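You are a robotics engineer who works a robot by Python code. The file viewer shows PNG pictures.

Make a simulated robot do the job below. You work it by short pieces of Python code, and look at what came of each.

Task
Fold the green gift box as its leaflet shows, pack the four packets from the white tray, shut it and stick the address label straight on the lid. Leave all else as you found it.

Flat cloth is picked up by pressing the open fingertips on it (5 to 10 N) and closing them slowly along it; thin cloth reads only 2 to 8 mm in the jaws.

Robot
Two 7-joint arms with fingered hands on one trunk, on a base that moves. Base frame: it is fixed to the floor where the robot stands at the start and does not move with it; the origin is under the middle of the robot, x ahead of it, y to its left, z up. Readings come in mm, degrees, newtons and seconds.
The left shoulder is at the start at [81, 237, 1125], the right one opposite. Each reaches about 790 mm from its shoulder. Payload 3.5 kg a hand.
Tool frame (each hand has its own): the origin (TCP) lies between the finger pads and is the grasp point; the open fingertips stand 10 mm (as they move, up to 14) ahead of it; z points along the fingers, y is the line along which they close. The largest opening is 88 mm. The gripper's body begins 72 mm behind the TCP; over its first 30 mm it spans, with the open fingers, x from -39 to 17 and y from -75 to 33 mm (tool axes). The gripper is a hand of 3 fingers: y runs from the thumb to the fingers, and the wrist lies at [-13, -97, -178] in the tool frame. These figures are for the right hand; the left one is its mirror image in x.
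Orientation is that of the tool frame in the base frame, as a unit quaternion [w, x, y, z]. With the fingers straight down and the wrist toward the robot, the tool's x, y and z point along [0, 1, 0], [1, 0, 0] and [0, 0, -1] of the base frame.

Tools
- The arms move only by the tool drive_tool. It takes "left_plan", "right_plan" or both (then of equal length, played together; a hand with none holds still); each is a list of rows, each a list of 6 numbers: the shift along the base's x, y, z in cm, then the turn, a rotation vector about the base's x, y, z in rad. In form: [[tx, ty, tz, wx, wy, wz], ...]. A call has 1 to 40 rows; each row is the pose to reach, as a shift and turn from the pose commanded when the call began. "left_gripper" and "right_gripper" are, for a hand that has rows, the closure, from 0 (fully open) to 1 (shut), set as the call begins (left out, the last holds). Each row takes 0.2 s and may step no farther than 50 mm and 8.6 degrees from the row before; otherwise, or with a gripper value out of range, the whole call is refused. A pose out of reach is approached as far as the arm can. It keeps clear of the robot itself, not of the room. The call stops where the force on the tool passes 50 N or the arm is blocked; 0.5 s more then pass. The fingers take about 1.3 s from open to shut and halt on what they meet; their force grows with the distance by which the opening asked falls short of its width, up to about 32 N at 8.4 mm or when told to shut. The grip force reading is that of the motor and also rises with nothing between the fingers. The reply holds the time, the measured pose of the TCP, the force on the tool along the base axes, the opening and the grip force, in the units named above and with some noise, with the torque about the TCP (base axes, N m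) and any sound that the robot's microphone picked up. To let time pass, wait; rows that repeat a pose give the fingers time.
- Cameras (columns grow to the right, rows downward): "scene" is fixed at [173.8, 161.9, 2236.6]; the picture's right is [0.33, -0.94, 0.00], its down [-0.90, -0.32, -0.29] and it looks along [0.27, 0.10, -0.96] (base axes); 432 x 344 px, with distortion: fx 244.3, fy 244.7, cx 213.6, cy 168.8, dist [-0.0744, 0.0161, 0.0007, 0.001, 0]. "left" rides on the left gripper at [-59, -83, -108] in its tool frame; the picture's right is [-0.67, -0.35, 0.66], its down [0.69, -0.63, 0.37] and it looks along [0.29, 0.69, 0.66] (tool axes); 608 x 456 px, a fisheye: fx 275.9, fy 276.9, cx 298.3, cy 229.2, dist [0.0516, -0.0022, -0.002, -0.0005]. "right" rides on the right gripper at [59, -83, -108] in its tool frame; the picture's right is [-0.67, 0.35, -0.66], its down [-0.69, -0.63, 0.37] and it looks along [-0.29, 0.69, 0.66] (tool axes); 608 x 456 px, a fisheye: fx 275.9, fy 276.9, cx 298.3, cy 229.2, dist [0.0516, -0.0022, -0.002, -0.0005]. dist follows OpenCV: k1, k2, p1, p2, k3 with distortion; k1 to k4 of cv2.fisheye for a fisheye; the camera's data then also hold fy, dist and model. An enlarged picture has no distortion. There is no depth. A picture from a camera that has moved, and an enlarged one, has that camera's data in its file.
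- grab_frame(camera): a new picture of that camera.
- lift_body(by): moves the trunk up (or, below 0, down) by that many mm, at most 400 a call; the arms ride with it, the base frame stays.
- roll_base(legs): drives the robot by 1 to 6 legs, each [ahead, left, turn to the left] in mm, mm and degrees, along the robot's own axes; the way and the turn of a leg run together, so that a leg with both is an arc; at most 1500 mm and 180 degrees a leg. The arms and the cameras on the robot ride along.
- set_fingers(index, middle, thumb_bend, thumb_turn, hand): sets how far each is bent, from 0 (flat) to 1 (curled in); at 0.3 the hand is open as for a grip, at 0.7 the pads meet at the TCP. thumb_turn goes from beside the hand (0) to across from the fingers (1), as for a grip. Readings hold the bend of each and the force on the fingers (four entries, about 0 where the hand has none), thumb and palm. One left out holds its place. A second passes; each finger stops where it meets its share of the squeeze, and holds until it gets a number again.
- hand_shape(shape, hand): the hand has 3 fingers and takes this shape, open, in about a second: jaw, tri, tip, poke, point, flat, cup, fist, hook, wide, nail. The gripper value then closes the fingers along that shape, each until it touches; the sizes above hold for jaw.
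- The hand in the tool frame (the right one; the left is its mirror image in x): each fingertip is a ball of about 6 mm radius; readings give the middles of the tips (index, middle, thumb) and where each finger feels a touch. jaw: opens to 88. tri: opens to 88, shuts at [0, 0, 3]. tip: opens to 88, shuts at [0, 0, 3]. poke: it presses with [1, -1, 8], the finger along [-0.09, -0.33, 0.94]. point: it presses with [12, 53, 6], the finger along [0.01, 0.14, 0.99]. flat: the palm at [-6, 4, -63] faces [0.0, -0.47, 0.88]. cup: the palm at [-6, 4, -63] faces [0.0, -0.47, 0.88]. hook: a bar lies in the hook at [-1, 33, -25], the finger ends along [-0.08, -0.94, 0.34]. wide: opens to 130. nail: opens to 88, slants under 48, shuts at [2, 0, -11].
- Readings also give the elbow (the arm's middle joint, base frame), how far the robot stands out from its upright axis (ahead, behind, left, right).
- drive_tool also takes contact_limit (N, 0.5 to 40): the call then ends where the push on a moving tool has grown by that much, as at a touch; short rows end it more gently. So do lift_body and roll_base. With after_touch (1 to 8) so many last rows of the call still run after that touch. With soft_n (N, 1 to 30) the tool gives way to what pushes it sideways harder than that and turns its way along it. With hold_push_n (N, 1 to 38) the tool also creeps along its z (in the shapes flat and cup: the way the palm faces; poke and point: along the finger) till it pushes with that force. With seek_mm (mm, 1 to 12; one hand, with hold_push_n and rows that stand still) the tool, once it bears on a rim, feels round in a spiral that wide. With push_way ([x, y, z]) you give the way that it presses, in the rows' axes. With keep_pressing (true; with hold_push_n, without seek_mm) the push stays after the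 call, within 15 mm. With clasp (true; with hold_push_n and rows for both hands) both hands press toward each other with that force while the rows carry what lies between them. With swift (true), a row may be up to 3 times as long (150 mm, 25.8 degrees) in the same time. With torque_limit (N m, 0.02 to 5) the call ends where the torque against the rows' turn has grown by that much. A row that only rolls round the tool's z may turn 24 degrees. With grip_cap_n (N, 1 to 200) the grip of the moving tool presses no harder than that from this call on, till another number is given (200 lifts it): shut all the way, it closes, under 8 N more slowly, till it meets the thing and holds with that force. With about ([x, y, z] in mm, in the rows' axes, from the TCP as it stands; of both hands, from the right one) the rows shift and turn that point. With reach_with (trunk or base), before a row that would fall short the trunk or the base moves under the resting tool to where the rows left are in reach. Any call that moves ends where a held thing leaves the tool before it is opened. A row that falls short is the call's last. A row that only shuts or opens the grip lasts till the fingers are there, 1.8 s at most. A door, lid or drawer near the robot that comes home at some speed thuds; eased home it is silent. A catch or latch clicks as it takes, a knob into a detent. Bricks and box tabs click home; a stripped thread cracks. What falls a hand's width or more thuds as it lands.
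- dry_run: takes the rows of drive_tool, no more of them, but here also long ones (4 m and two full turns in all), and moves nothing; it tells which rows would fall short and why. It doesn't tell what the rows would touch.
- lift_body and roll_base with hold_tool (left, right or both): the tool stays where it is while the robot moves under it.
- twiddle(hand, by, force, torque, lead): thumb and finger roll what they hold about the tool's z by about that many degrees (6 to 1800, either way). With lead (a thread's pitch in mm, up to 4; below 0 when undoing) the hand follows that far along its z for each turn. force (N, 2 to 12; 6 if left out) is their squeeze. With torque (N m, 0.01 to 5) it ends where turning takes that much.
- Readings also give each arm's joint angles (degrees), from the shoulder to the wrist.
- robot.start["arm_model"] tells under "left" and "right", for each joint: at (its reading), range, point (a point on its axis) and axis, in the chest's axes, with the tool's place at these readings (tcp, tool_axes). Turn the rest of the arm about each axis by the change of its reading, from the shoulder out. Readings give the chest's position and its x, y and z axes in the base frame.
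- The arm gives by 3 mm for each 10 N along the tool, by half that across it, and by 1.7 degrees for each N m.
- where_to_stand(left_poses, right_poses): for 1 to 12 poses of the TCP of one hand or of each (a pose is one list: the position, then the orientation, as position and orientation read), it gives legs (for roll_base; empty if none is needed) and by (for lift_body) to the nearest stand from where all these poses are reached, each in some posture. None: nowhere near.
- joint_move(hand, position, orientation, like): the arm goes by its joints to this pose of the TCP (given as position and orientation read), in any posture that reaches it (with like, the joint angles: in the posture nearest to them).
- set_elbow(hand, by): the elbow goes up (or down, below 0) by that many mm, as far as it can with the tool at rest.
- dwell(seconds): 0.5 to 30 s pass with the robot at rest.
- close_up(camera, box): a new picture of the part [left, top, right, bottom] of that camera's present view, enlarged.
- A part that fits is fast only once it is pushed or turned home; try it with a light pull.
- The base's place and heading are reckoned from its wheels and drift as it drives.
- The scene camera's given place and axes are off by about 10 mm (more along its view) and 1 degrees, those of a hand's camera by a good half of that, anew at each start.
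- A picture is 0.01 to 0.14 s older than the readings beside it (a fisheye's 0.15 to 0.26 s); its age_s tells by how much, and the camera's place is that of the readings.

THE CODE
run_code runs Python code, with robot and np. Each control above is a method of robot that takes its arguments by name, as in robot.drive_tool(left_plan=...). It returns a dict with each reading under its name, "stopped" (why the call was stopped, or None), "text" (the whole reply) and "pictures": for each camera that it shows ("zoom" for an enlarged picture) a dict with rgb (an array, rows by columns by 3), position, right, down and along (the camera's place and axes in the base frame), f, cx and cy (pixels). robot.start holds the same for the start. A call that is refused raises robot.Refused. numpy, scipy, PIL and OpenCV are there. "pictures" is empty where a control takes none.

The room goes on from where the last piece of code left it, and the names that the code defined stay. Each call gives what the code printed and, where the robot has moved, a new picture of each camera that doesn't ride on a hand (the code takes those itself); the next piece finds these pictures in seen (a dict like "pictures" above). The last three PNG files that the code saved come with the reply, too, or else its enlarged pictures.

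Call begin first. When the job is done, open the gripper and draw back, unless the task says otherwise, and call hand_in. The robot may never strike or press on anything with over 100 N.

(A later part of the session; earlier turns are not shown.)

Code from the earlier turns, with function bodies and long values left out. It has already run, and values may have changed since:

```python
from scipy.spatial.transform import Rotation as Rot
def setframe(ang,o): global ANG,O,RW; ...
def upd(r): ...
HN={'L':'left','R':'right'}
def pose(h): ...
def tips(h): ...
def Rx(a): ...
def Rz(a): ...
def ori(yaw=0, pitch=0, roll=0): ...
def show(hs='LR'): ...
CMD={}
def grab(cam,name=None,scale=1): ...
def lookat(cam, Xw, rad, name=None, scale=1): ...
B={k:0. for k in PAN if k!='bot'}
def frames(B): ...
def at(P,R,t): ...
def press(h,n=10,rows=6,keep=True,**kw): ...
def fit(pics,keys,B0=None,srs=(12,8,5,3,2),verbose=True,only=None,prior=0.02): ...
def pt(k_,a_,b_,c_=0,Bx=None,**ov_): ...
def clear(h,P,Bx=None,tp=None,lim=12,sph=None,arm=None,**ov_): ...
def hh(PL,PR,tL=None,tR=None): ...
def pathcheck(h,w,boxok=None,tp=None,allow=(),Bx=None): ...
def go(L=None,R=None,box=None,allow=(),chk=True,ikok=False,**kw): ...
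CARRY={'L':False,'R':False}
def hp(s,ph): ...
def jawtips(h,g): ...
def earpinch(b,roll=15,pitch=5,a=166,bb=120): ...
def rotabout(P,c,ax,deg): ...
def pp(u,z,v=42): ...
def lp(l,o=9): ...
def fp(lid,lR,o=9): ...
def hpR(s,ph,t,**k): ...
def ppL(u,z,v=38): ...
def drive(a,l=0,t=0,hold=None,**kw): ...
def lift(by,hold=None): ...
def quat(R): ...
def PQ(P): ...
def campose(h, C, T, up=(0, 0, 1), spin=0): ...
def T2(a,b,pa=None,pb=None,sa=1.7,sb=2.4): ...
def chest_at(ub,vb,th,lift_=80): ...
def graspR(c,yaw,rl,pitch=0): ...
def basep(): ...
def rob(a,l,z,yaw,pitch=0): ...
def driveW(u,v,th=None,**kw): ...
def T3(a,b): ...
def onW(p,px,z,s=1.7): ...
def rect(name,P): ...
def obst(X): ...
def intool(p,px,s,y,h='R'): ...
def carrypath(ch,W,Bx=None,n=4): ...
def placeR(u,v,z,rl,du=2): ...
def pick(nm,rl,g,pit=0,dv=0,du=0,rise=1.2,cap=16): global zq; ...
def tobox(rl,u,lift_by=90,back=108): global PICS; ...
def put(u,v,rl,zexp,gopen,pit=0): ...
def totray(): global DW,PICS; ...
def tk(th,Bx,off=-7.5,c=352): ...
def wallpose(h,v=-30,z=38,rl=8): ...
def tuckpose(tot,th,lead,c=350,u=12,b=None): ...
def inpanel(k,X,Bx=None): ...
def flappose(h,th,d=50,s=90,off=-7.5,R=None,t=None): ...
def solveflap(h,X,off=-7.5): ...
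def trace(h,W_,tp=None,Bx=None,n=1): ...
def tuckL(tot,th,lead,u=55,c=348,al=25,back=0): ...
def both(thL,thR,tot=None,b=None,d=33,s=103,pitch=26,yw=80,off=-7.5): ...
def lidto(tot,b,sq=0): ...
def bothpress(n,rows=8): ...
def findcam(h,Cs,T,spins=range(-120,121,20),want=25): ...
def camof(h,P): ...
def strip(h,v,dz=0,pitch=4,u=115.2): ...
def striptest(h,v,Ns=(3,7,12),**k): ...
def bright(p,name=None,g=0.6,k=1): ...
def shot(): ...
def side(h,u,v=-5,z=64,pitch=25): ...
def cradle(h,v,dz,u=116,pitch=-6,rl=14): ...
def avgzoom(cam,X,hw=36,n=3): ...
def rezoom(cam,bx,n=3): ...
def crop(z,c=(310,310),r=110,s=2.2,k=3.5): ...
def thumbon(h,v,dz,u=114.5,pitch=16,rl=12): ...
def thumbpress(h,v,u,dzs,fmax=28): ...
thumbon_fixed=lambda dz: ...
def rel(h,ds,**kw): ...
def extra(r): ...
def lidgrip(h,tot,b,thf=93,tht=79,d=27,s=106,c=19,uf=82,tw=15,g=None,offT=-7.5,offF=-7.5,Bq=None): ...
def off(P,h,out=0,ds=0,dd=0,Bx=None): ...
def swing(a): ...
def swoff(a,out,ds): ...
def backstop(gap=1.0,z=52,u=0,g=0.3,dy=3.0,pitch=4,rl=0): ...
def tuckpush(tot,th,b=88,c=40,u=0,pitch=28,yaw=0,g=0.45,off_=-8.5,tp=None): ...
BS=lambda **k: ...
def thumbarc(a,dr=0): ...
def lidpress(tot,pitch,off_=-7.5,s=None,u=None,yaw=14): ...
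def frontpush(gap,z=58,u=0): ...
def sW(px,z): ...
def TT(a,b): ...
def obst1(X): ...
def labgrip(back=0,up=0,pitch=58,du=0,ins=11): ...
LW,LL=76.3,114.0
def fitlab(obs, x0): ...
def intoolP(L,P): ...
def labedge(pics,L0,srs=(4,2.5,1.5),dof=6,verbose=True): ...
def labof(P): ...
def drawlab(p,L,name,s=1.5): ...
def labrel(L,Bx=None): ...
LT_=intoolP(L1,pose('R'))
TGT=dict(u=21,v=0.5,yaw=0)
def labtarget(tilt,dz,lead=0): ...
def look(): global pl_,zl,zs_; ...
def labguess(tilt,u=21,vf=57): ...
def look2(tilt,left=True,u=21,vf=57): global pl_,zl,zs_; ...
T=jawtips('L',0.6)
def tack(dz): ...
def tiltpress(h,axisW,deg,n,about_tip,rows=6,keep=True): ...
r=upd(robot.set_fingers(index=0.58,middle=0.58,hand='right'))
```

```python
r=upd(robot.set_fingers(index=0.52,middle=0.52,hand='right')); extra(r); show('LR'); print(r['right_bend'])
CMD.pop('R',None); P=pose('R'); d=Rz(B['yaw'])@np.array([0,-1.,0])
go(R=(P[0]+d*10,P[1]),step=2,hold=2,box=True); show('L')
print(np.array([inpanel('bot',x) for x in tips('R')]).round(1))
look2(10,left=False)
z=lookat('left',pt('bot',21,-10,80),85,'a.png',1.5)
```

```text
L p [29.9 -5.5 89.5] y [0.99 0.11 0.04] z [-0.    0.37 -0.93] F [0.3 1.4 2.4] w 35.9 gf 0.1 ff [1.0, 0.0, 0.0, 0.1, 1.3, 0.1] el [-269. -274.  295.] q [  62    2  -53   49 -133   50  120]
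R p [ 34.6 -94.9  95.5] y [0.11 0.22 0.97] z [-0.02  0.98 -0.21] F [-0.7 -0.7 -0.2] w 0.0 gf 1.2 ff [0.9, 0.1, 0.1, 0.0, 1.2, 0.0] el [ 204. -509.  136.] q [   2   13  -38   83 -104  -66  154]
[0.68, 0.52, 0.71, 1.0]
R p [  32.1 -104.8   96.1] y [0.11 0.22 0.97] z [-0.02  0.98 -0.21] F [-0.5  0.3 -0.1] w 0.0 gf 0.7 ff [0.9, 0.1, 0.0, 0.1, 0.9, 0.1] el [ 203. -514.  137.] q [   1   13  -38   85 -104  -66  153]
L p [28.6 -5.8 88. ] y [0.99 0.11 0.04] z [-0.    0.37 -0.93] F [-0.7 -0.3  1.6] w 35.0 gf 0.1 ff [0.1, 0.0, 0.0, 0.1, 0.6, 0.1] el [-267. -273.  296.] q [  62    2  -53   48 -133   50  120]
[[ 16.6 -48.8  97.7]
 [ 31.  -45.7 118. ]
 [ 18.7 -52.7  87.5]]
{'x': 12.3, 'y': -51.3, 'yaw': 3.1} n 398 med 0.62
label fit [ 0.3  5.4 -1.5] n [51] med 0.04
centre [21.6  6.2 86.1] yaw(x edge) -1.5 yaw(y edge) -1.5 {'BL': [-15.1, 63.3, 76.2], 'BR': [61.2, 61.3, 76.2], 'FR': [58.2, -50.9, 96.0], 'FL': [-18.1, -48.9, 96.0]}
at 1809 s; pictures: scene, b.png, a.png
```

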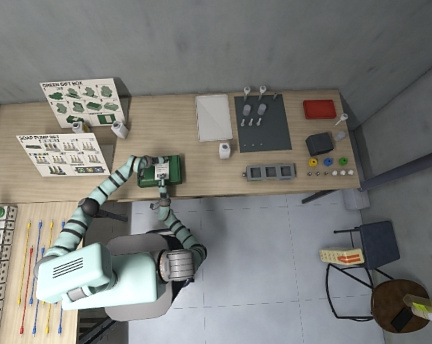

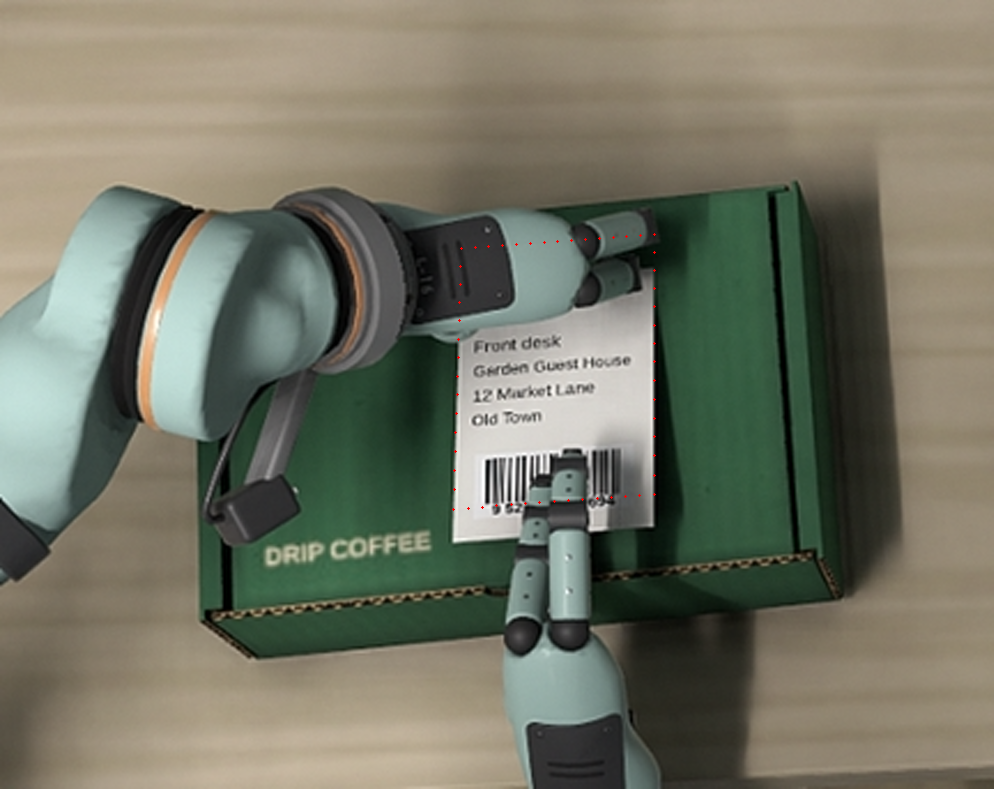

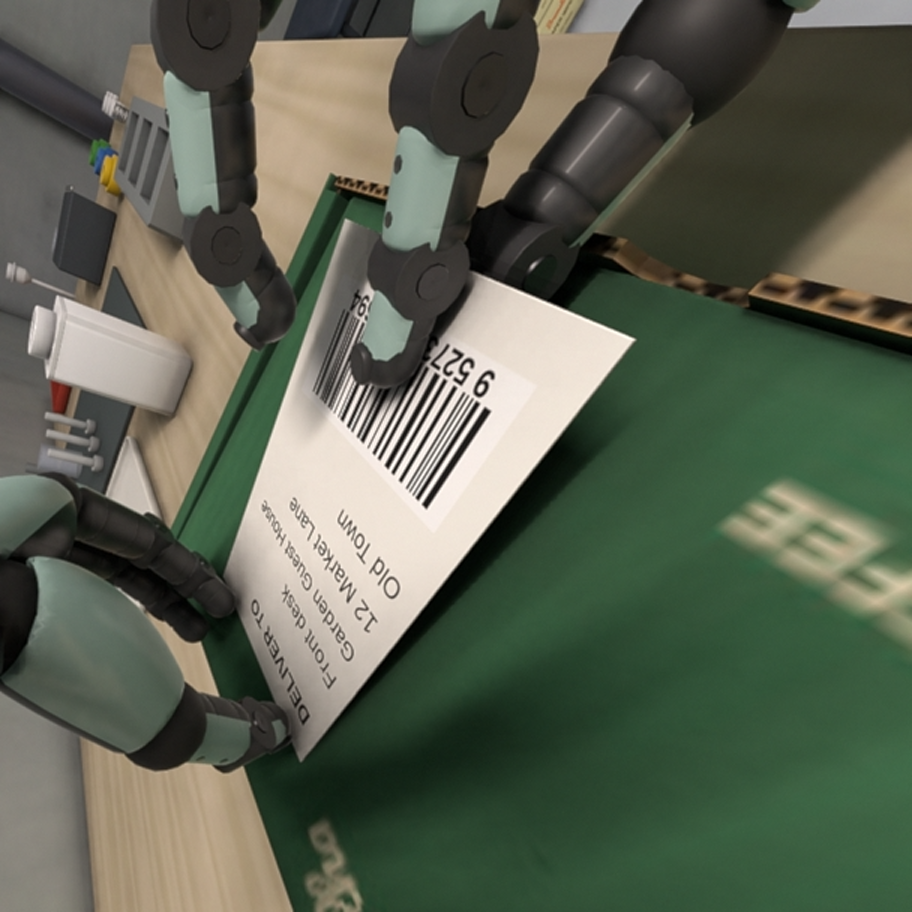

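```python
r=rel('L',[[0,0,2],[0,0,5],[0,0,7],[0,0,7]]); show('LR')
CARRY['R']=False
r=upd(robot.drive_tool(right_plan=[[0]*6]*8,right_gripper=1,grip_cap_n=5)); extra(r); CMD.pop('R',None); show('R'); print(r['right_bend'],r['right_shape'],r['right_fingertips'])
look2(11,left=False,u=20,vf=47)
pl_=grab('left'); Bl=fit([pl_],['x','y','yaw'],srs=(3,2,1.5),prior=0.05); La=labedge([pl_],labguess(11,20,46)); labrel(La,Bl); labrel(La,B); drawlab(pl_,La,'a.png')
```

```text
L p [28.5 -6.  93.8] y [0.99 0.11 0.04] z [-0.    0.37 -0.93] F [ 0.3 -0.2  0.1] w 36.1 gf 0.1 ff [0.1, 0.0, 0.0, 0.0, 0.0, 0.0] el [-268. -275.  296.] q [  62    2  -53   50 -134   51  121]
R p [  32.1 -104.7   96.1] y [0.11 0.22 0.97] z [-0.02  0.98 -0.21] F [-0.2  0.1  0.6] w 0.0 gf 0.7 ff [0.4, 0.0, 0.0, 0.1, 0.4, 0.0] el [ 203. -514.  137.] q [   1   13  -38   85 -104  -66  153]
R p [  32.1 -104.7   96.1] y [0.11 0.22 0.97] z [-0.02  0.98 -0.21] F [-0.8  0.2  0.2] w 0.0 gf 4.8 ff [3.3, 1.0, 0.1, 0.0, 4.5, 0.1] el [ 203. -514.  137.] q [   1   13  -38   85 -104  -66  153]
[0.7, 0.7, 0.7, 1.0] jaw [[4.5, 2.3, 2.5], [-8.6, 4.8, 3.2], [-0.1, -6.1, 1.4]]
{'x': 12.5, 'y': -51.4, 'yaw': 3.1} n 398 med 0.6
label fit [ 0.3 -0.6 -0.7] n [62] med 0.48
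centre [20.2 -9.5 87.1] yaw(x edge) -0.7 yaw(y edge) -0.7 {'BL': [-17.3, 46.8, 76.2], 'BR': [59.0, 46.0, 76.2], 'FR': [57.7, -65.9, 98.0], 'FL': [-18.5, -65.1, 98.0]}
{'x': 15.5, 'y': -53.3, 'yaw': 1.5} n 137 med 0.29
label fit [ 1.2 -0.8  2.3  1.6 -5.  -0.2] n [91] med 0.05
centre [17.4 -8.7 89.4] yaw(x edge) -0.6 yaw(y edge) -1.5 {'BL': [-19.1, 47.9, 76.6], 'BR': [56.9, 47.0, 83.3], 'FR': [54.0, -65.4, 102.1], 'FL': [-22.0, -64.5, 95.4]}
centre [ 21.2 -10.8  89.4] yaw(x edge) -0.3 yaw(y edge) -1.1 {'BL': [-15.7, 45.6, 76.6], 'BR': [60.3, 45.3, 83.3], 'FR': [58.1, -67.1, 102.1], 'FL': [-17.9, -66.8, 95.4]}
at 1812 s; pictures: scene, b.png, a.png
```

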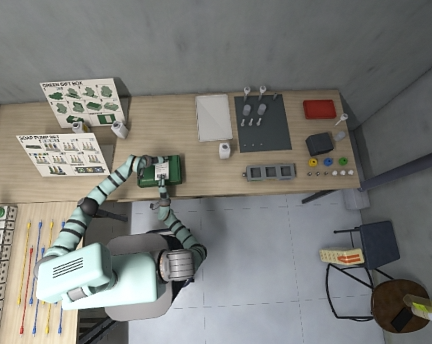

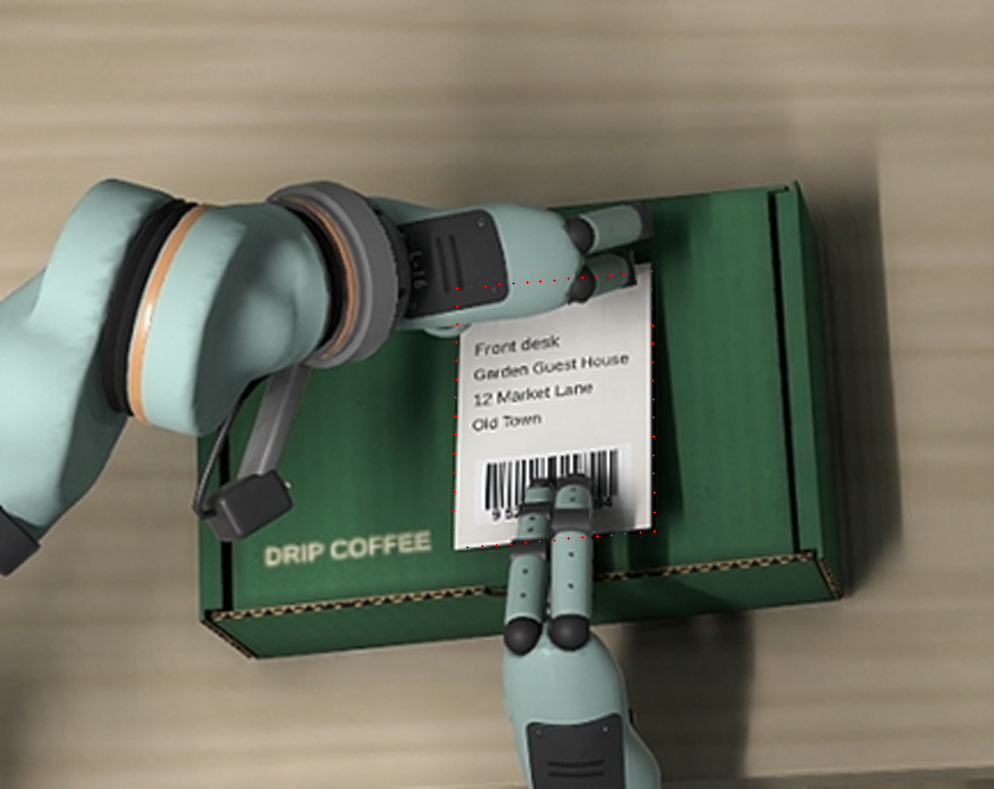

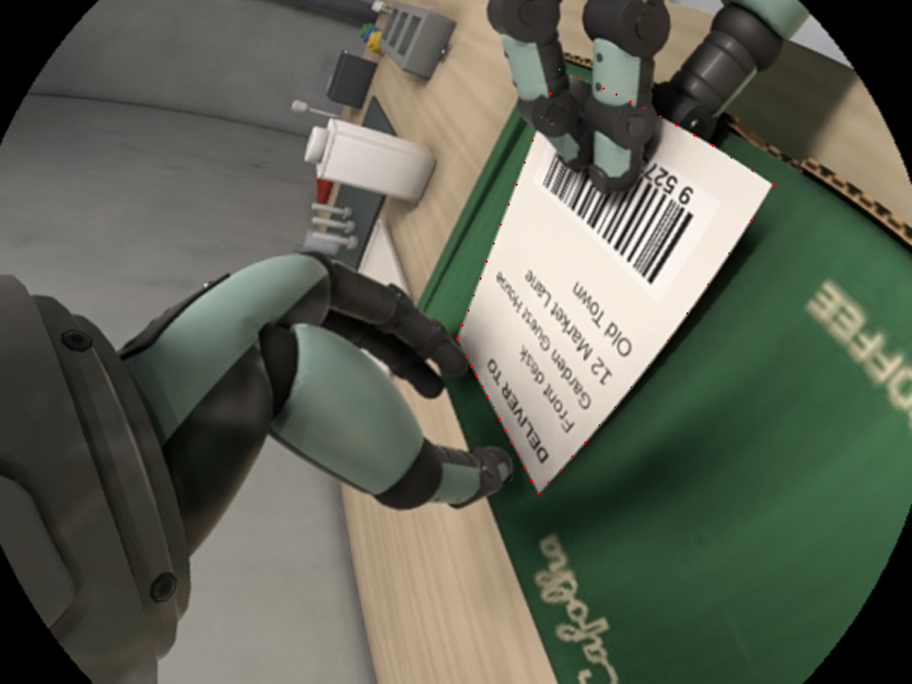

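```python
CARRY['R']=True
PV=(np.array([-152,-10,185.]),ori(-82,12))
P=pose('L'); go(L=[(P[0]+[0,3,30],P[1]),(np.array([-60,-5,175.]),P[1]),PV],step=20,dstep=6,hold=3,box=True)
zl=lookat('left',labguess(11,20,46)[0],80); pl_=grab('left'); Bl=fit([pl_],['x','y','yaw'],srs=(3,2,1.5),prior=0.05)
La2=labedge([zl],La,srs=(5,4,2.5,1.5)); labrel(La2,Bl); drawlab(zl,La2,'a.png'); show('R')
Pr=pose('R'); print(LT_); LTn=(Pr[1].T@(La2[0]-Pr[0]),Pr[1].T@La2[1]); print(LTn)
```

```text
L p [-148.9  -10.6  183.9] y [0.97 0.14 0.2 ] z [ 0.2   0.02 -0.98] F [0.3 0.8 0.9] w 36.1 gf 0.1 ff [0.1, 0.0, 0.0, 0.0, 0.0, 0.0] el [-418. -272.  323.] q [  59   30  -42   65 -106   78  103]
{'x': 11.8, 'y': -52.9, 'yaw': 1.2} n 420 med 0.71
label fit [-0.3  0.3 -1.1  0.9 -0.4  0.1] n [93] med 0.02
centre [20.8 -8.8 88.2] yaw(x edge) -0.3 yaw(y edge) -1.1 {'BL': [-16.0, 47.7, 76.1], 'BR': [59.9, 47.3, 83.4], 'FR': [57.7, -65.4, 100.4], 'FL': [-18.3, -65.0, 93.1]}
R p [  31.5 -104.9   95.7] y [0.11 0.22 0.97] z [-0.02  0.98 -0.21] F [-0.3  0.5  0.6] w 0.0 gf 4.9 ff [4.2, 1.0, 0.1, 0.0, 5.0, 0.0] el [ 203. -514.  137.] q [   1   13  -38   85 -104  -66  153]
(array([-1.99, -2.43, 45.06]), array([[-0.99, -0.01,  0.12],
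       [ 0.12, -0.07,  0.99],
       [ 0.  ,  1.  ,  0.07]]))
(array([-1.85,  2.3 , 44.17]), array([[-0.98, -0.01,  0.21],
       [ 0.21,  0.07,  0.98],
       [-0.02,  1.  , -0.06]]))
at 1816 s; pictures: scene, a.png
```

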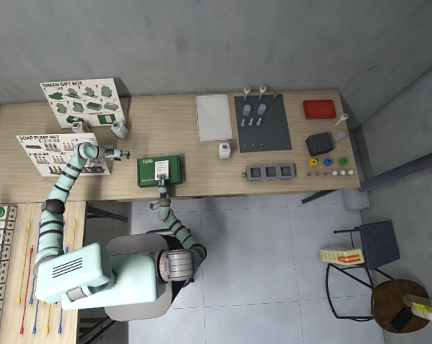

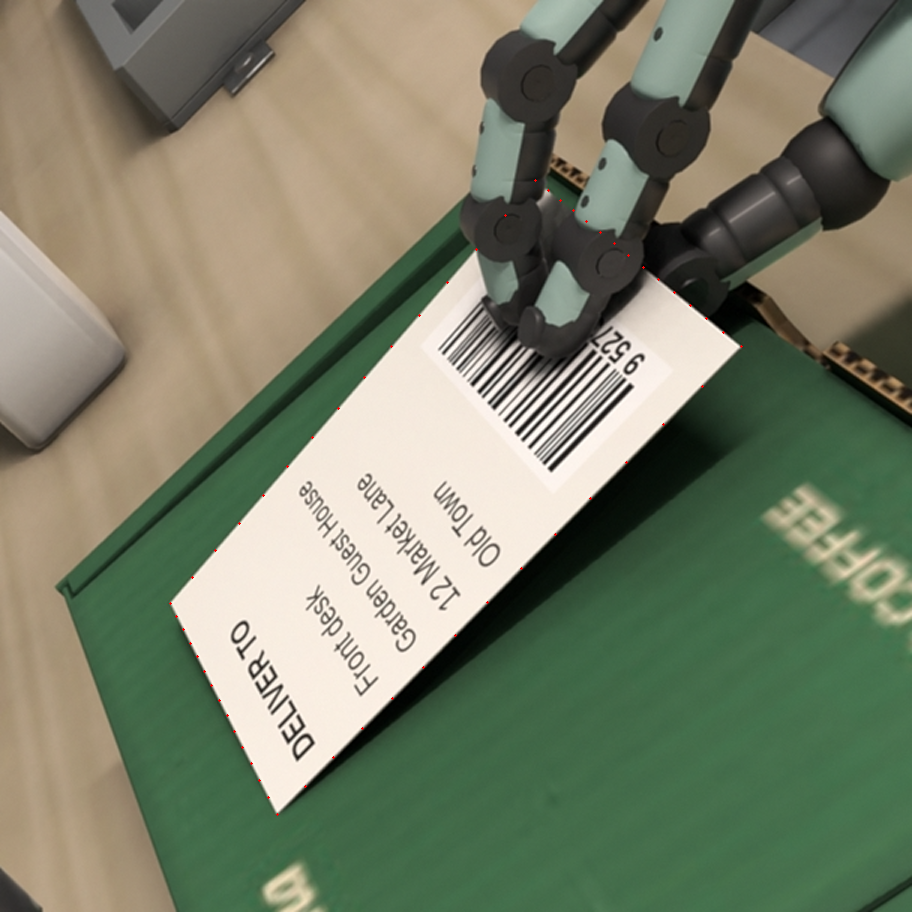

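```python
LT_old=LT_; LT_=LTn
TGT.update(u=21,v=0,yaw=0)
P=pose('R'); Pt=labtarget(14,4); print(Pt[0],pathcheck('R',Pt,None))
go(R=[(P[0]+[0,0,5],P[1]),Pt],step=2.5,dstep=1.2,hold=3,box=True)
def remeas():
    global LT_,La,Bl
    L0=labof(pose('R')); zl=lookat('left',L0[0],80); pl_=grab('left'); Bl=fit([pl_],['x','y','yaw'],srs=(3,2,1.5),prior=0.05)
    La=labedge([zl],L0,srs=(6,4,2.5,1.5)); labrel(La,Bl); drawlab(zl,La,'a.png')
    Pr=pose('R'); return (Pr[1].T@(La[0]-Pr[0]),Pr[1].T@La[1])
LTn=remeas(); print(LTn)
```

```text
[ 32.25 -91.82 105.64] ({}, np.float64(0.0010678760585364887), {})
R p [ 32.7 -91.2 106.2] y [0.2  0.3  0.93] z [-0.04  0.95 -0.3 ] F [ 0.1 -0.8 -0.3] w 0.0 gf 5.2 ff [4.2, 1.1, 0.1, 0.0, 5.2, 0.0] el [ 203. -515.  135.] q [  1  12 -37  90 -97 -59 146]
{'x': 11.9, 'y': -52.9, 'yaw': 1.1} n 411 med 0.72
label fit [-2.4 -0.9 -1.7 -1.6 -1.7  2.9] n [93] med 0.03
centre [19.   3.2 92.9] yaw(x edge) 2.8 yaw(y edge) 2.3 {'BL': [-21.3, 56.3, 76.5], 'BR': [54.9, 60.0, 78.9], 'FR': [59.3, -49.8, 109.4], 'FL': [-16.9, -53.5, 107.0]}
(array([ 0.08, -0.06, 43.96]), array([[-0.97,  0.02,  0.25],
       [ 0.25,  0.03,  0.97],
       [ 0.02,  1.  , -0.04]]))
at 1819 s; pictures: scene, a.png
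```

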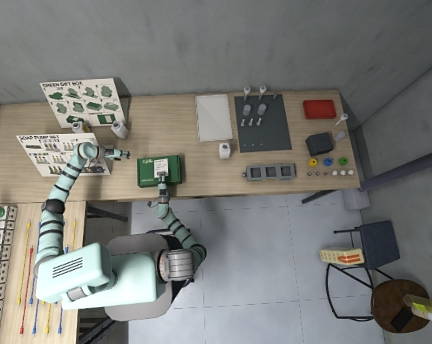

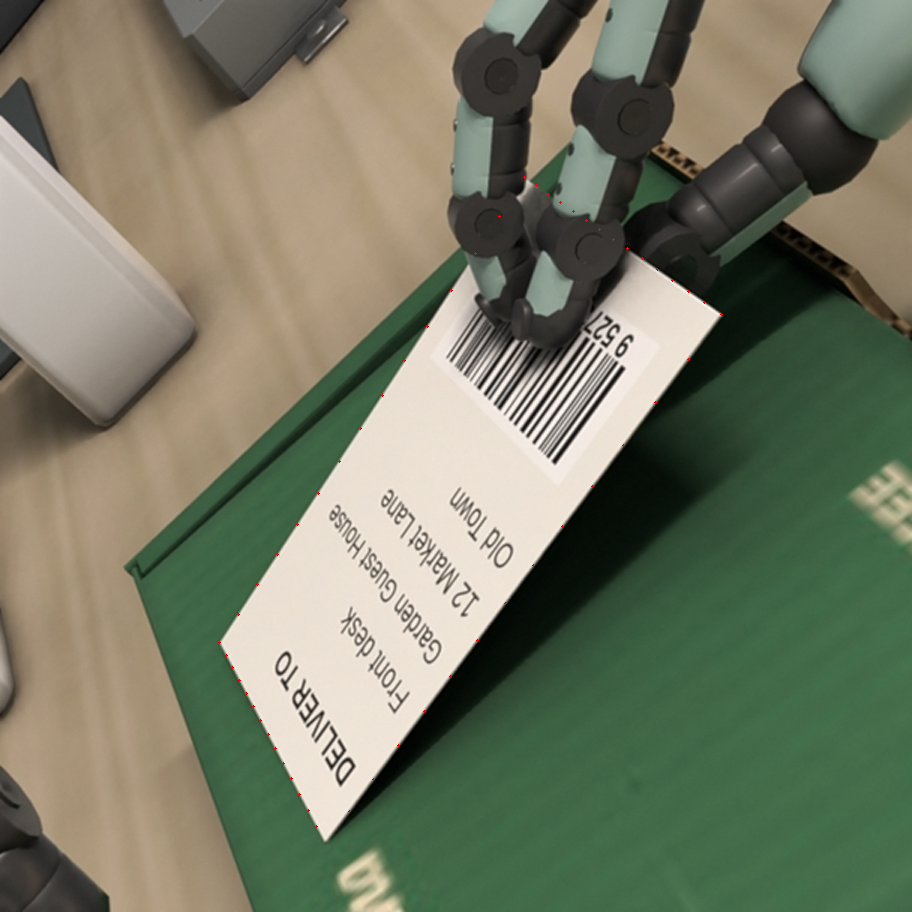

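```python
LT_=LTn
Pt=labtarget(14.5,3); print(Pt[0],pathcheck('R',Pt,None))
P=pose('R')
go(R=[(P[0]+[0,0,3],P[1]),Pt],step=2.5,dstep=1.0,hold=3,box=True)
LTn=remeas(); print(LTn)
```

```text
[ 32.86 -91.12 106.04] ({}, np.float64(0.00040791182271352497), {})
R p [ 34.1 -90.7 106.8] y [0.24 0.28 0.93] z [-0.01  0.96 -0.29] F [ 0.7  0.1 -0.5] w 0.0 gf 4.7 ff [4.0, 1.1, 0.0, 0.0, 5.3, 0.0] el [ 198. -510.  133.] q [  2  12 -38  88 -94 -65 148]
{'x': 11.7, 'y': -53.1, 'yaw': 1.0} n 413 med 0.7
label fit [ 0.6  0.4 -1.3 -1.7 -0.8 -0. ] n [92] med 0.02
centre [22.7  4.5 92.9] yaw(x edge) 0.3 yaw(y edge) 0.1 {'BL': [-15.5, 59.0, 76.4], 'BR': [60.8, 59.4, 77.4], 'FR': [60.9, -50.0, 109.5], 'FL': [-15.4, -50.4, 108.4]}
(array([-0.75, -0.99, 44.66]), array([[-0.96,  0.01,  0.26],
       [ 0.26,  0.  ,  0.96],
       [ 0.01,  1.  , -0.01]]))
at 1821 s; pictures: scene, a.png
```

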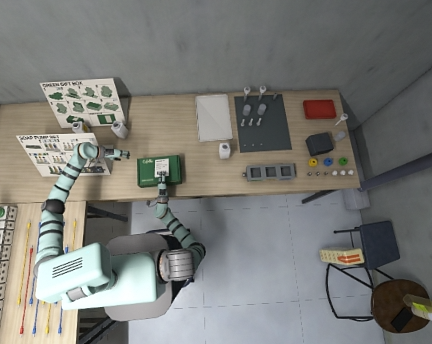

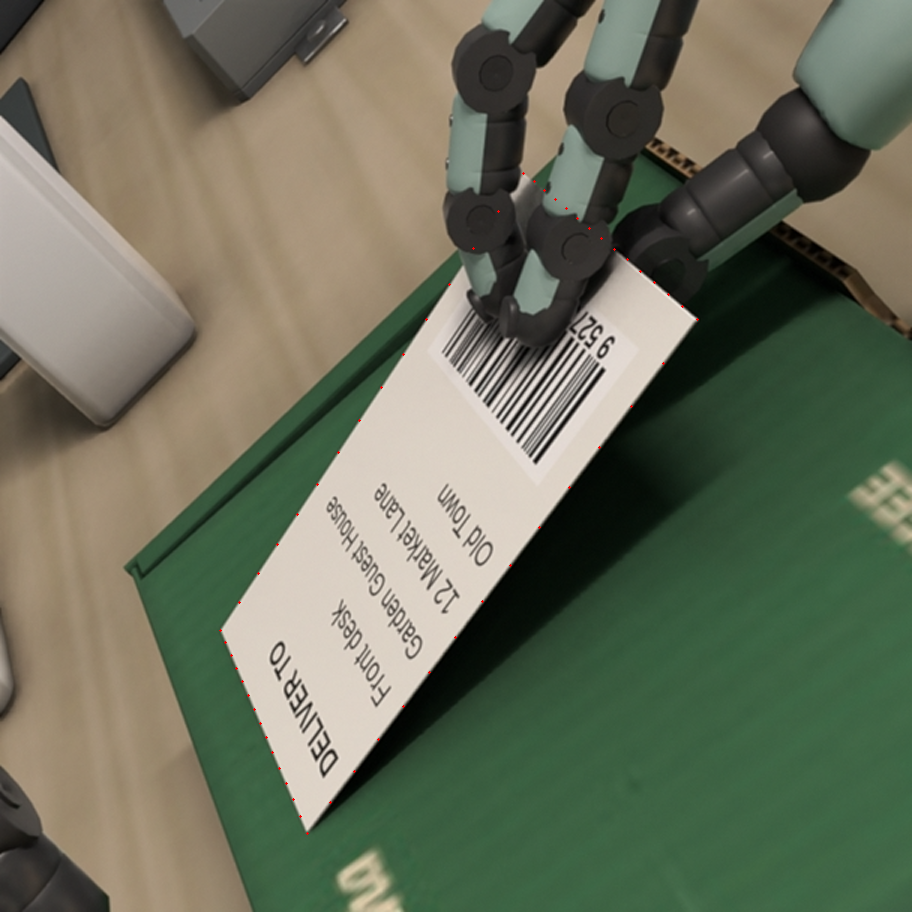

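```python
P=CMD.get('R',pose('R')); Rb=Rz(B['yaw'])
Pt=(P[0]+Rb@[-1.5,-2.5,-4],P[1])
go(R=Pt,step=1.5,hold=3,box=True)
LTn=remeas(); 
for g in (1,0.9,0.86,0.8): print(g,clear('R',pose('R'),tp=jawtips('R',g),lim=15))
look2(14.5,left=False)
```

```text
R p [ 33.5 -93.2 102.3] y [0.24 0.28 0.93] z [-0.01  0.96 -0.29] F [-1.2 -0.1  0.7] w 0.0 gf 4.8 ff [3.7, 1.7, 0.0, 0.0, 5.4, 0.0] el [ 197. -509.  137.] q [  2  12 -38  88 -94 -65 148]
{'x': 11.9, 'y': -52.9, 'yaw': 1.1} n 425 med 0.71
label fit [-0.1 -0.5  1.2  0.2  0.2 -0.1] n [92] med 0.01
centre [21.2  1.  90.9] yaw(x edge) 0.1 yaw(y edge) 0.2 {'BL': [-17.1, 56.1, 76.8], 'BR': [59.2, 56.3, 76.6], 'FR': [59.5, -54.1, 104.9], 'FL': [-16.8, -54.3, 105.1]}
1 {'f:th': 12, 'lid:th': 12, 'lid:thT': 12, 'tuck:th': 12}
0.9 {'lid:th': 9, 'lid:thT': 9, 'f:th': 10, 'tuck:th': 10, 'tuck:thT': 13}
0.86 {'lid:th': 7, 'lid:thT': 7, 'f:th': 9, 'tuck:th': 9, 'tuck:thT': 12, 'f:thT': 14}
0.8 {'lid:th': 5, 'lid:thT': 5, 'f:th': 7, 'tuck:th': 7, 'tuck:thT': 10, 'f:thT': 12}
{'x': 11.9, 'y': -51.0, 'yaw': 3.2} n 508 med 0.75
label fit [-0.3 -0.5 -0.2] n [96] med 0.2
centre [20.7  1.3 90.5] yaw(x edge) -0.2 yaw(y edge) -0.2 {'BL': [-17.3, 56.6, 76.2], 'BR': [59.0, 56.4, 76.2], 'FR': [58.7, -54.0, 104.7], 'FL': [-17.6, -53.7, 104.7]}
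at 1823 s; pictures: scene, a.png, b.png
```

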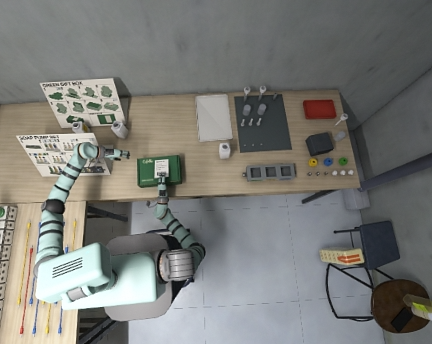

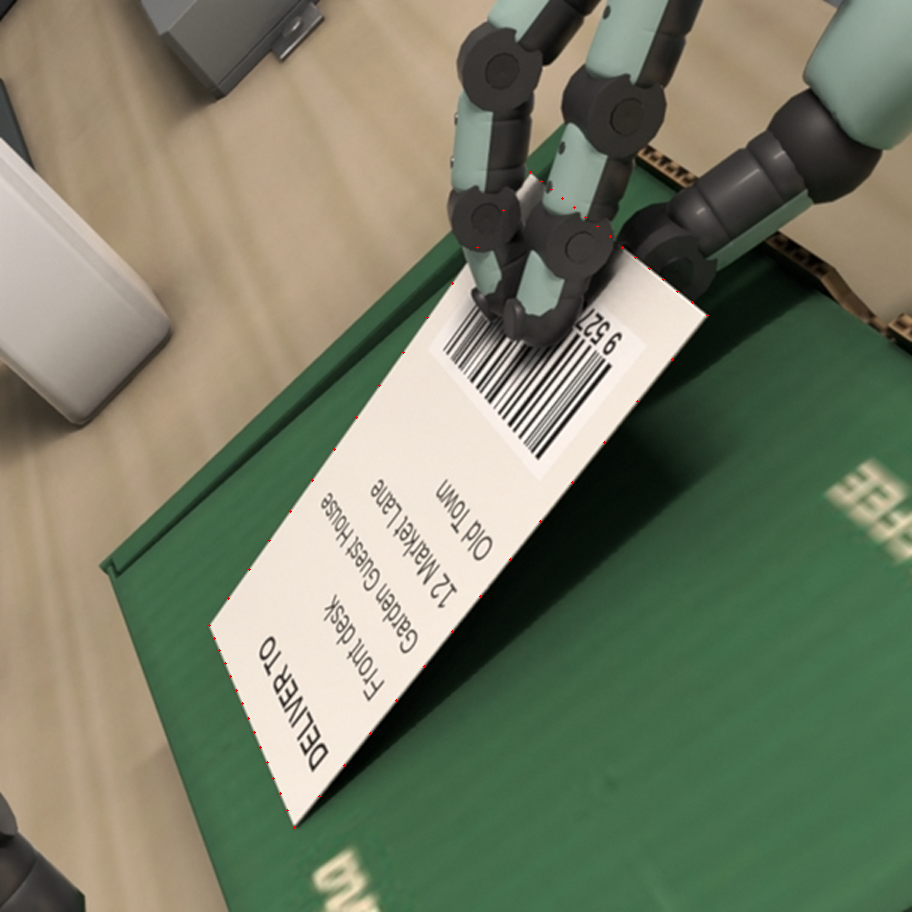

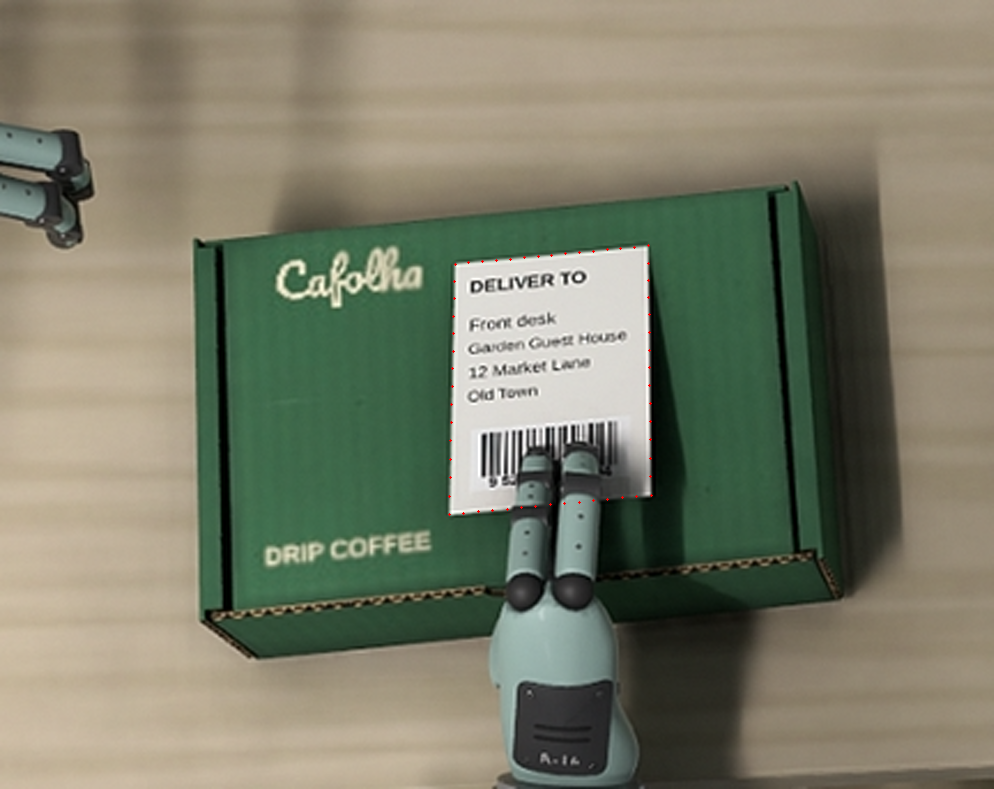

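```python
RL=ori(-85+B['yaw'],2.1,22)
def tack(dz): return at(pt('bot',22,42.5,74.7+4.5+6+dz),RL,[-2.5,0,2.2])
print(np.array([inpanel('bot',x) for x in T@RL.T+tack(0)[0]]).round(1), hh(tack(0),pose('R')))
P1=tack(15)
r=go(L=[(np.array([-60,-5,175.]),RL),(P1[0]+[0,0,35],RL),P1],step=18,dstep=5,hold=2)
go(L=tack(4),step=3,hold=3,box=True)
print(np.array([inpanel('bot',x) for x in tips('L')]).round(1))
r=press('L',3.5,8,True,push_way=[0,0,-1])
print(np.array([inpanel('bot',x) for x in tips('L')]).round(1)); show('R')
look2(14.5,left=False)
z=lookat('left',pt('bot',21,10,80),80,'a.png',1.5)
```

```text
[[45.8 42.1 84.6]
 [44.7 55.2 89.6]
 [-2.3 42.8 85.8]] (50, np.str_('thb'), np.str_('ixT'))
L p [ 31.4  -5.5 102.1] y [1.   0.09 0.03] z [-0.01  0.38 -0.93] F [-0.4 -0.5 -0.5] w 36.1 gf 0.1 ff [0.1, 0.1, 0.0, 0.0, 0.0, 0.1] el [-272. -270.  302.] q [  64    3  -54   50 -133   51  121]
L p [31.6 -5.7 96.8] y [1.   0.09 0.04] z [-0.    0.38 -0.93] F [ 0.1 -0.   0.4] w 36.1 gf 0.0 ff [0.1, 0.0, 0.1, 0.0, 0.1, 0.0] el [-269. -274.  298.] q [  63    2  -54   50 -132   50  120]
[[45.3 43.3 91.8]
 [44.3 56.6 97. ]
 [-2.8 44.1 93.7]]
L p [33.2 -7.9 90.5] y [1.   0.09 0.04] z [ 0.    0.38 -0.93] F [-0.7  0.4  4.3] w 34.7 gf 0.0 ff [1.3, 0.0, 0.1, 0.0, 2.0, 0.0] el [-270. -276.  298.] q [  63    2  -54   48 -132   49  120]
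[[45.9 40.1 85.6]
 [45.9 54.5 90.8]
 [-1.6 43.  84.9]]
R p [ 33.2 -92.8 103. ] y [0.24 0.28 0.93] z [-0.    0.96 -0.28] F [ 0.1 -0.3 -0.3] w 0.0 gf 5.1 ff [3.8, 1.6, 0.0, 0.1, 5.8, 0.0] el [ 197. -509.  137.] q [  2  12 -38  88 -94 -65 148]
{'x': 12.4, 'y': -51.3, 'yaw': 3.1} n 396 med 0.62
label fit [ 1.4 -0.7 -2.5] n [56] med 0.22
centre [22.3  1.1 90.5] yaw(x edge) -2.5 yaw(y edge) -2.5 {'BL': [-13.3, 57.9, 76.2], 'BR': [62.9, 54.5, 76.2], 'FR': [58.0, -55.7, 104.7], 'FL': [-18.2, -52.4, 104.7]}
at 1830 s; pictures: scene, b.png, a.png
```

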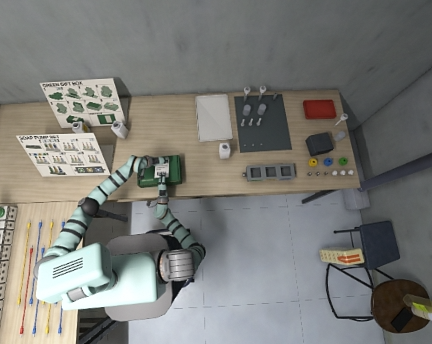

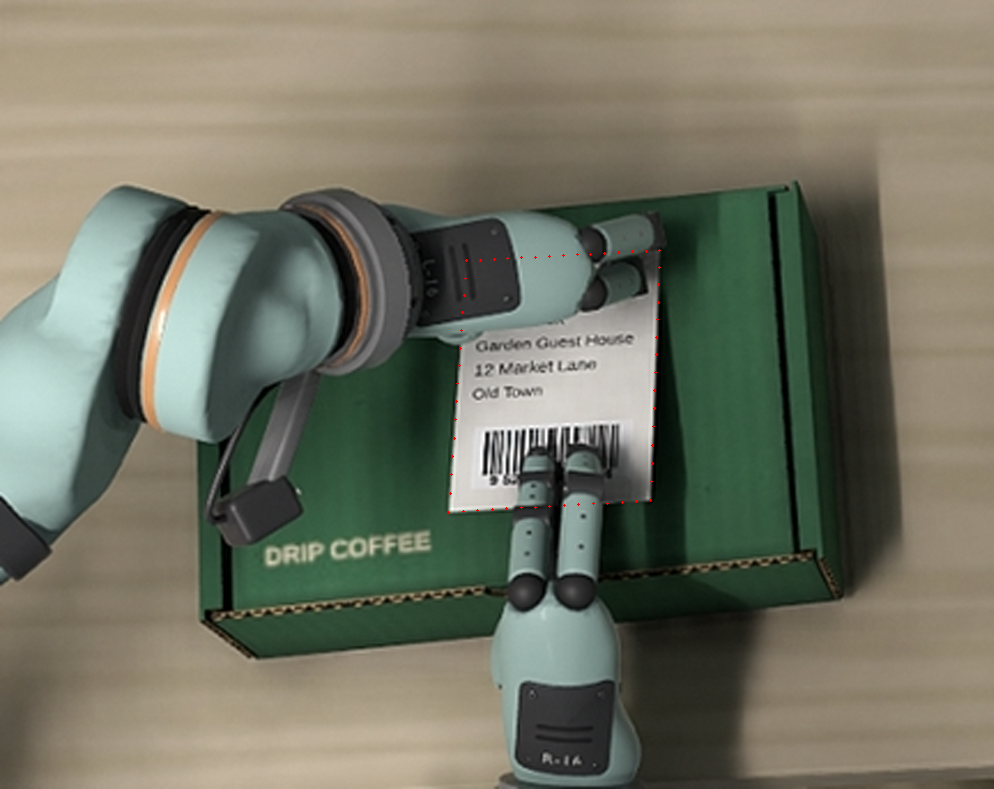

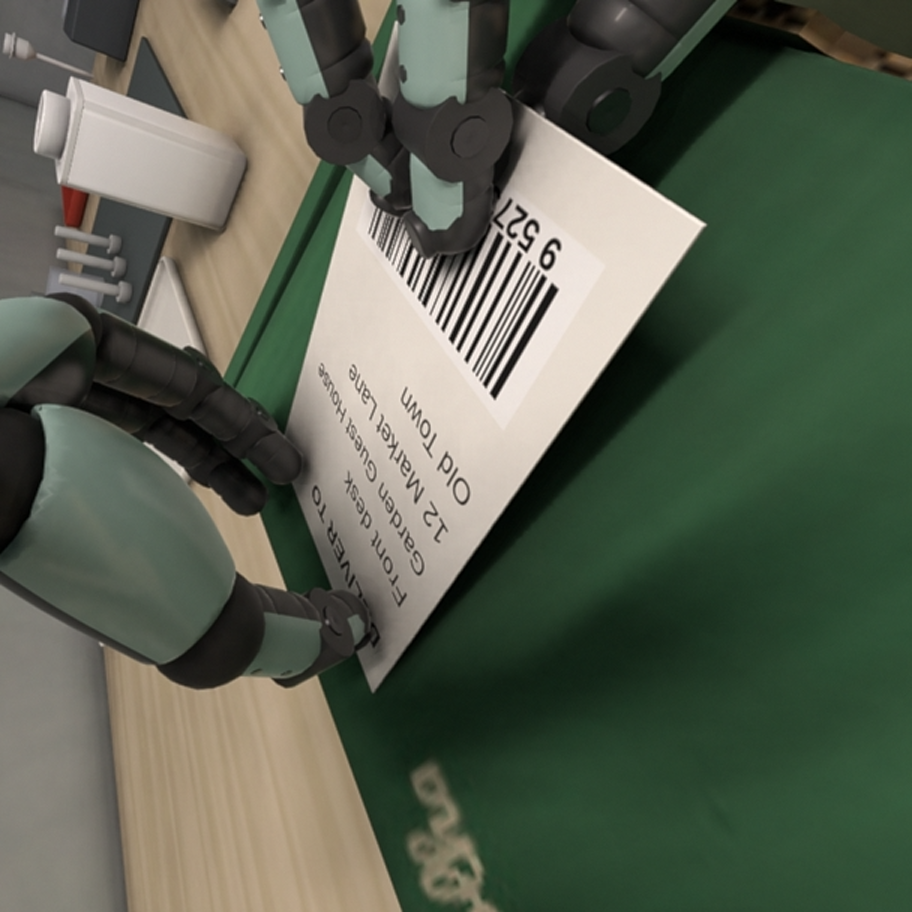

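```python
def slidepress(h,d,n,rows=6,keep=True,wz=0,about=None):
    d=RW@(Rz(B['yaw'])@np.array(d,float))/10; m=max(1,rows-3)
    plan=[[*(d*min(1,(i+1)/m)),0,0,np.radians(wz)*min(1,(i+1)/m)] for i in range(rows)]
    kw={} if about is None else {'about':list(RW@(about-pose(h)[0]))}
    r=upd(robot.drive_tool(**{HN[h]+'_plan':plan},hold_push_n=n,keep_pressing=keep,push_way=[0,0,-1],**kw)); CMD.pop(h,None); extra(r); show(h); return r
def sl(tilt,u=21,vf=57,yaw=0,draw=True):
    zs_=lookat('scene',np.array([B['x'],B['y'],70]),150); Bs={**B,'x':11.9,'y':-51.0,'yaw':3.15}
    Rb,tb=frames(Bs)['bot']; RL_=Rb@Rz(yaw)@Rx(-tilt); far=pt('bot',u,vf,74.7,Bx=Bs)
    Lb=labedge([zs_],(far-RL_@[0,LL/2,0],RL_),dof=3); labrel(Lb,Bs)
    if draw: drawlab(zs_,Lb,'b.png',2.3)
def ll(tilt,u=21,vf=57,yaw=0):
    pl_=grab('left'); Bl=fit([pl_],['x','y','yaw'],srs=(3,2,1.5),prior=0.05)
    Rb,tb=frames(B)['bot']; RL_=Rb@Rz(yaw)@Rx(-tilt); far=pt('bot',u,vf,74.7)
    La=labedge([pl_],(far-RL_@[0,LL/2,0],RL_),srs=(5,4,2.5,1.5)); labrel(La,B); drawlab(pl_,La,'a.png'); return La
ll(14.5,24,55,-2.5)
slidepress('L',[-3.5,0,0],3,7,wz=1.0)
sl(14.5); ll(14.5,21,55); show('R')
```

```text
{'x': 14.5, 'y': -53.6, 'yaw': 1.5} n 132 med 0.42
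label fit [ 2.4 -1.3 -0.2  0.1 -0.3  0.5] n [67] med 0.05
centre [23.9 -1.4 90.3] yaw(x edge) -2.0 yaw(y edge) -2.1 {'BL': [-12.1, 55.1, 75.9], 'BR': [64.1, 52.4, 76.3], 'FR': [60.0, -58.0, 104.7], 'FL': [-16.2, -55.3, 104.3]}
L p [28.4 -8.1 90.9] y [0.99 0.1  0.03] z [-0.01  0.38 -0.93] F [0.8 0.1 4.1] w 34.7 gf 0.0 ff [0.1, 0.0, 0.1, 0.0, 4.3, 0.1] el [-272. -275.  294.] q [  62    2  -54   50 -134   50  122]
label fit [ 2.  -1.1 -1.9] n [56] med 0.2
centre [22.9  0.6 90.5] yaw(x edge) -1.9 yaw(y edge) -1.9 {'BL': [-13.4, 57.0, 76.2], 'BR': [62.9, 54.5, 76.2], 'FR': [59.2, -55.8, 104.7], 'FL': [-17.1, -53.3, 104.7]}
{'x': 13.9, 'y': -53.0, 'yaw': 1.4} n 147 med 0.51
label fit [ 2.8  0.4 -0.7  0.4 -0.2 -1.6] n [66] med 0.06
centre [23.8  0.2 89.7] yaw(x edge) -1.6 yaw(y edge) -1.6 {'BL': [-12.8, 56.5, 75.7], 'BR': [63.5, 54.4, 76.0], 'FR': [60.4, -56.1, 103.8], 'FL': [-15.9, -54.0, 103.5]}
R p [ 33.3 -93.  103.1] y [0.24 0.28 0.93] z [-0.01  0.96 -0.28] F [0.3 0.3 0.3] w 0.0 gf 4.5 ff [3.9, 1.3, 0.0, 0.0, 5.7, 0.0] el [ 197. -509.  137.] q [  2  12 -38  88 -94 -65 148]
at 1832 s; pictures: scene, b.png, a.png
```

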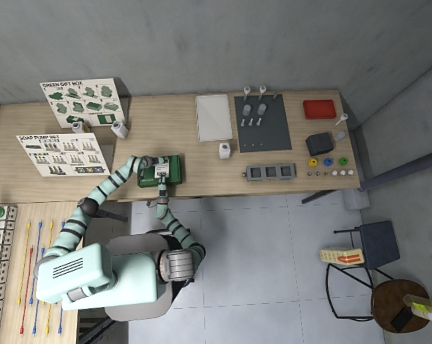

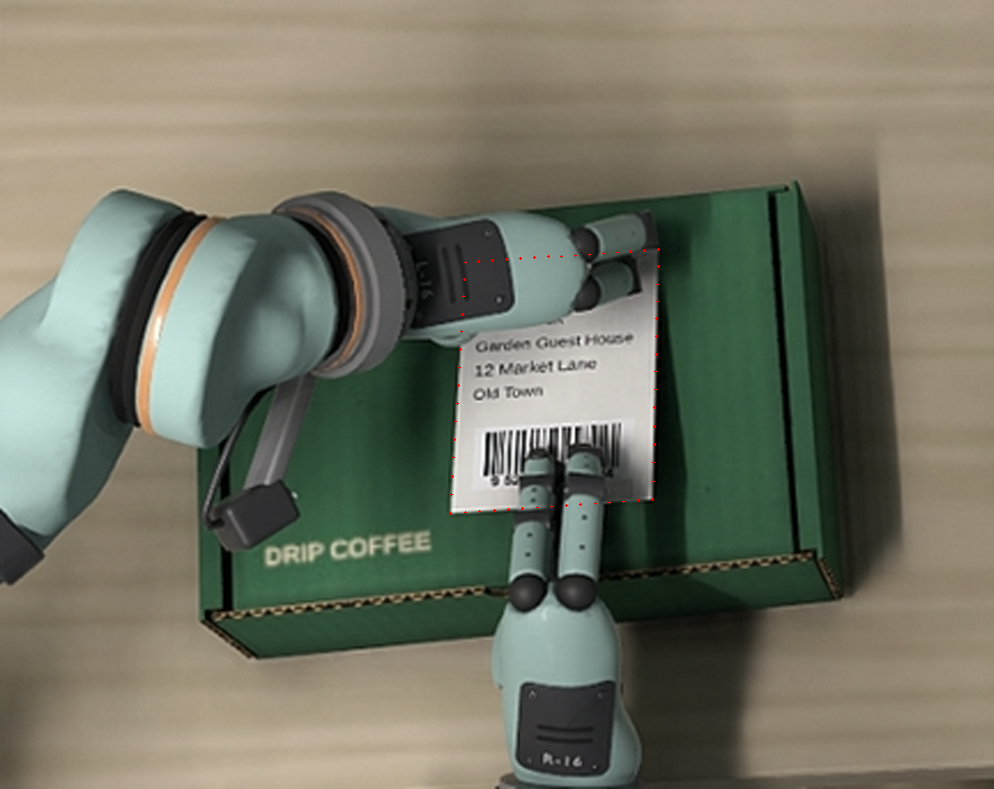

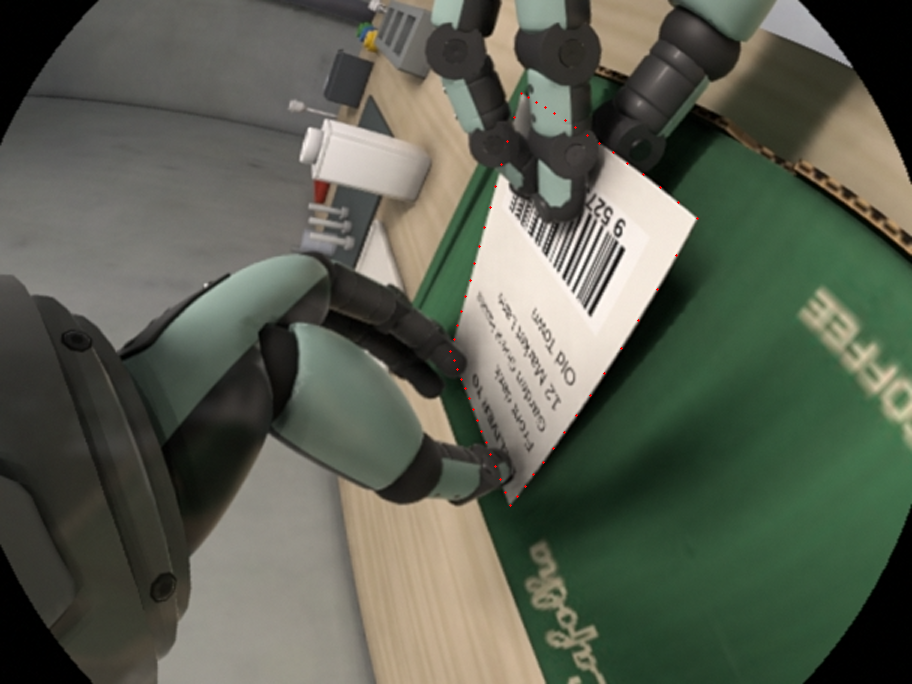

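```python
c=tips('L')[2]; P=CMD.get('R',pose('R')); print('R' in CMD)
Pt=rotabout(P,c,np.array([0,0,1.]),1.8); print((Pt[0]-P[0]).round(1))
go(R=Pt,step=1,dstep=0.6,hold=3,box=True); show('L')
sl(14.5,24,56); ll(14.5,24,56);
```

```text
True
[2.6 0.9 0. ]
R p [ 37.9 -92.7 100.9] y [0.24 0.29 0.93] z [-0.03  0.96 -0.29] F [-1.  -0.8 -0.2] w 0.0 gf 4.9 ff [3.9, 1.4, 0.0, 0.0, 5.6, 0.0] el [ 209. -510.  139.] q [  2  14 -39  89 -94 -64 149]
L p [29.7 -6.8 90.5] y [0.99 0.11 0.03] z [-0.01  0.38 -0.93] F [ 0.5 -0.2  2.9] w 36.5 gf 0.0 ff [0.0, 0.1, 0.1, 0.0, 3.3, 0.0] el [-272. -275.  294.] q [  63    2  -54   50 -134   50  122]
label fit [0.8 0.7 0.1] n [56] med 0.2
centre [24.8  1.5 90.5] yaw(x edge) 0.1 yaw(y edge) 0.1 {'BL': [-13.4, 56.6, 76.2], 'BR': [62.9, 56.8, 76.2], 'FR': [63.1, -53.6, 104.7], 'FL': [-13.2, -53.8, 104.7]}
{'x': 13.0, 'y': -52.7, 'yaw': 1.6} n 140 med 0.55
label fit [ 0.6  0.3 -0.6  0.6 -0.4  0.6] n [60] med 0.05
centre [24.6  1.1 89.8] yaw(x edge) 0.6 yaw(y edge) 0.5 {'BL': [-14.1, 56.0, 75.8], 'BR': [62.2, 56.8, 76.4], 'FR': [63.2, -53.8, 103.8], 'FL': [-13.1, -54.6, 103.3]}
at 1834 s; pictures: scene, b.png, a.png
```

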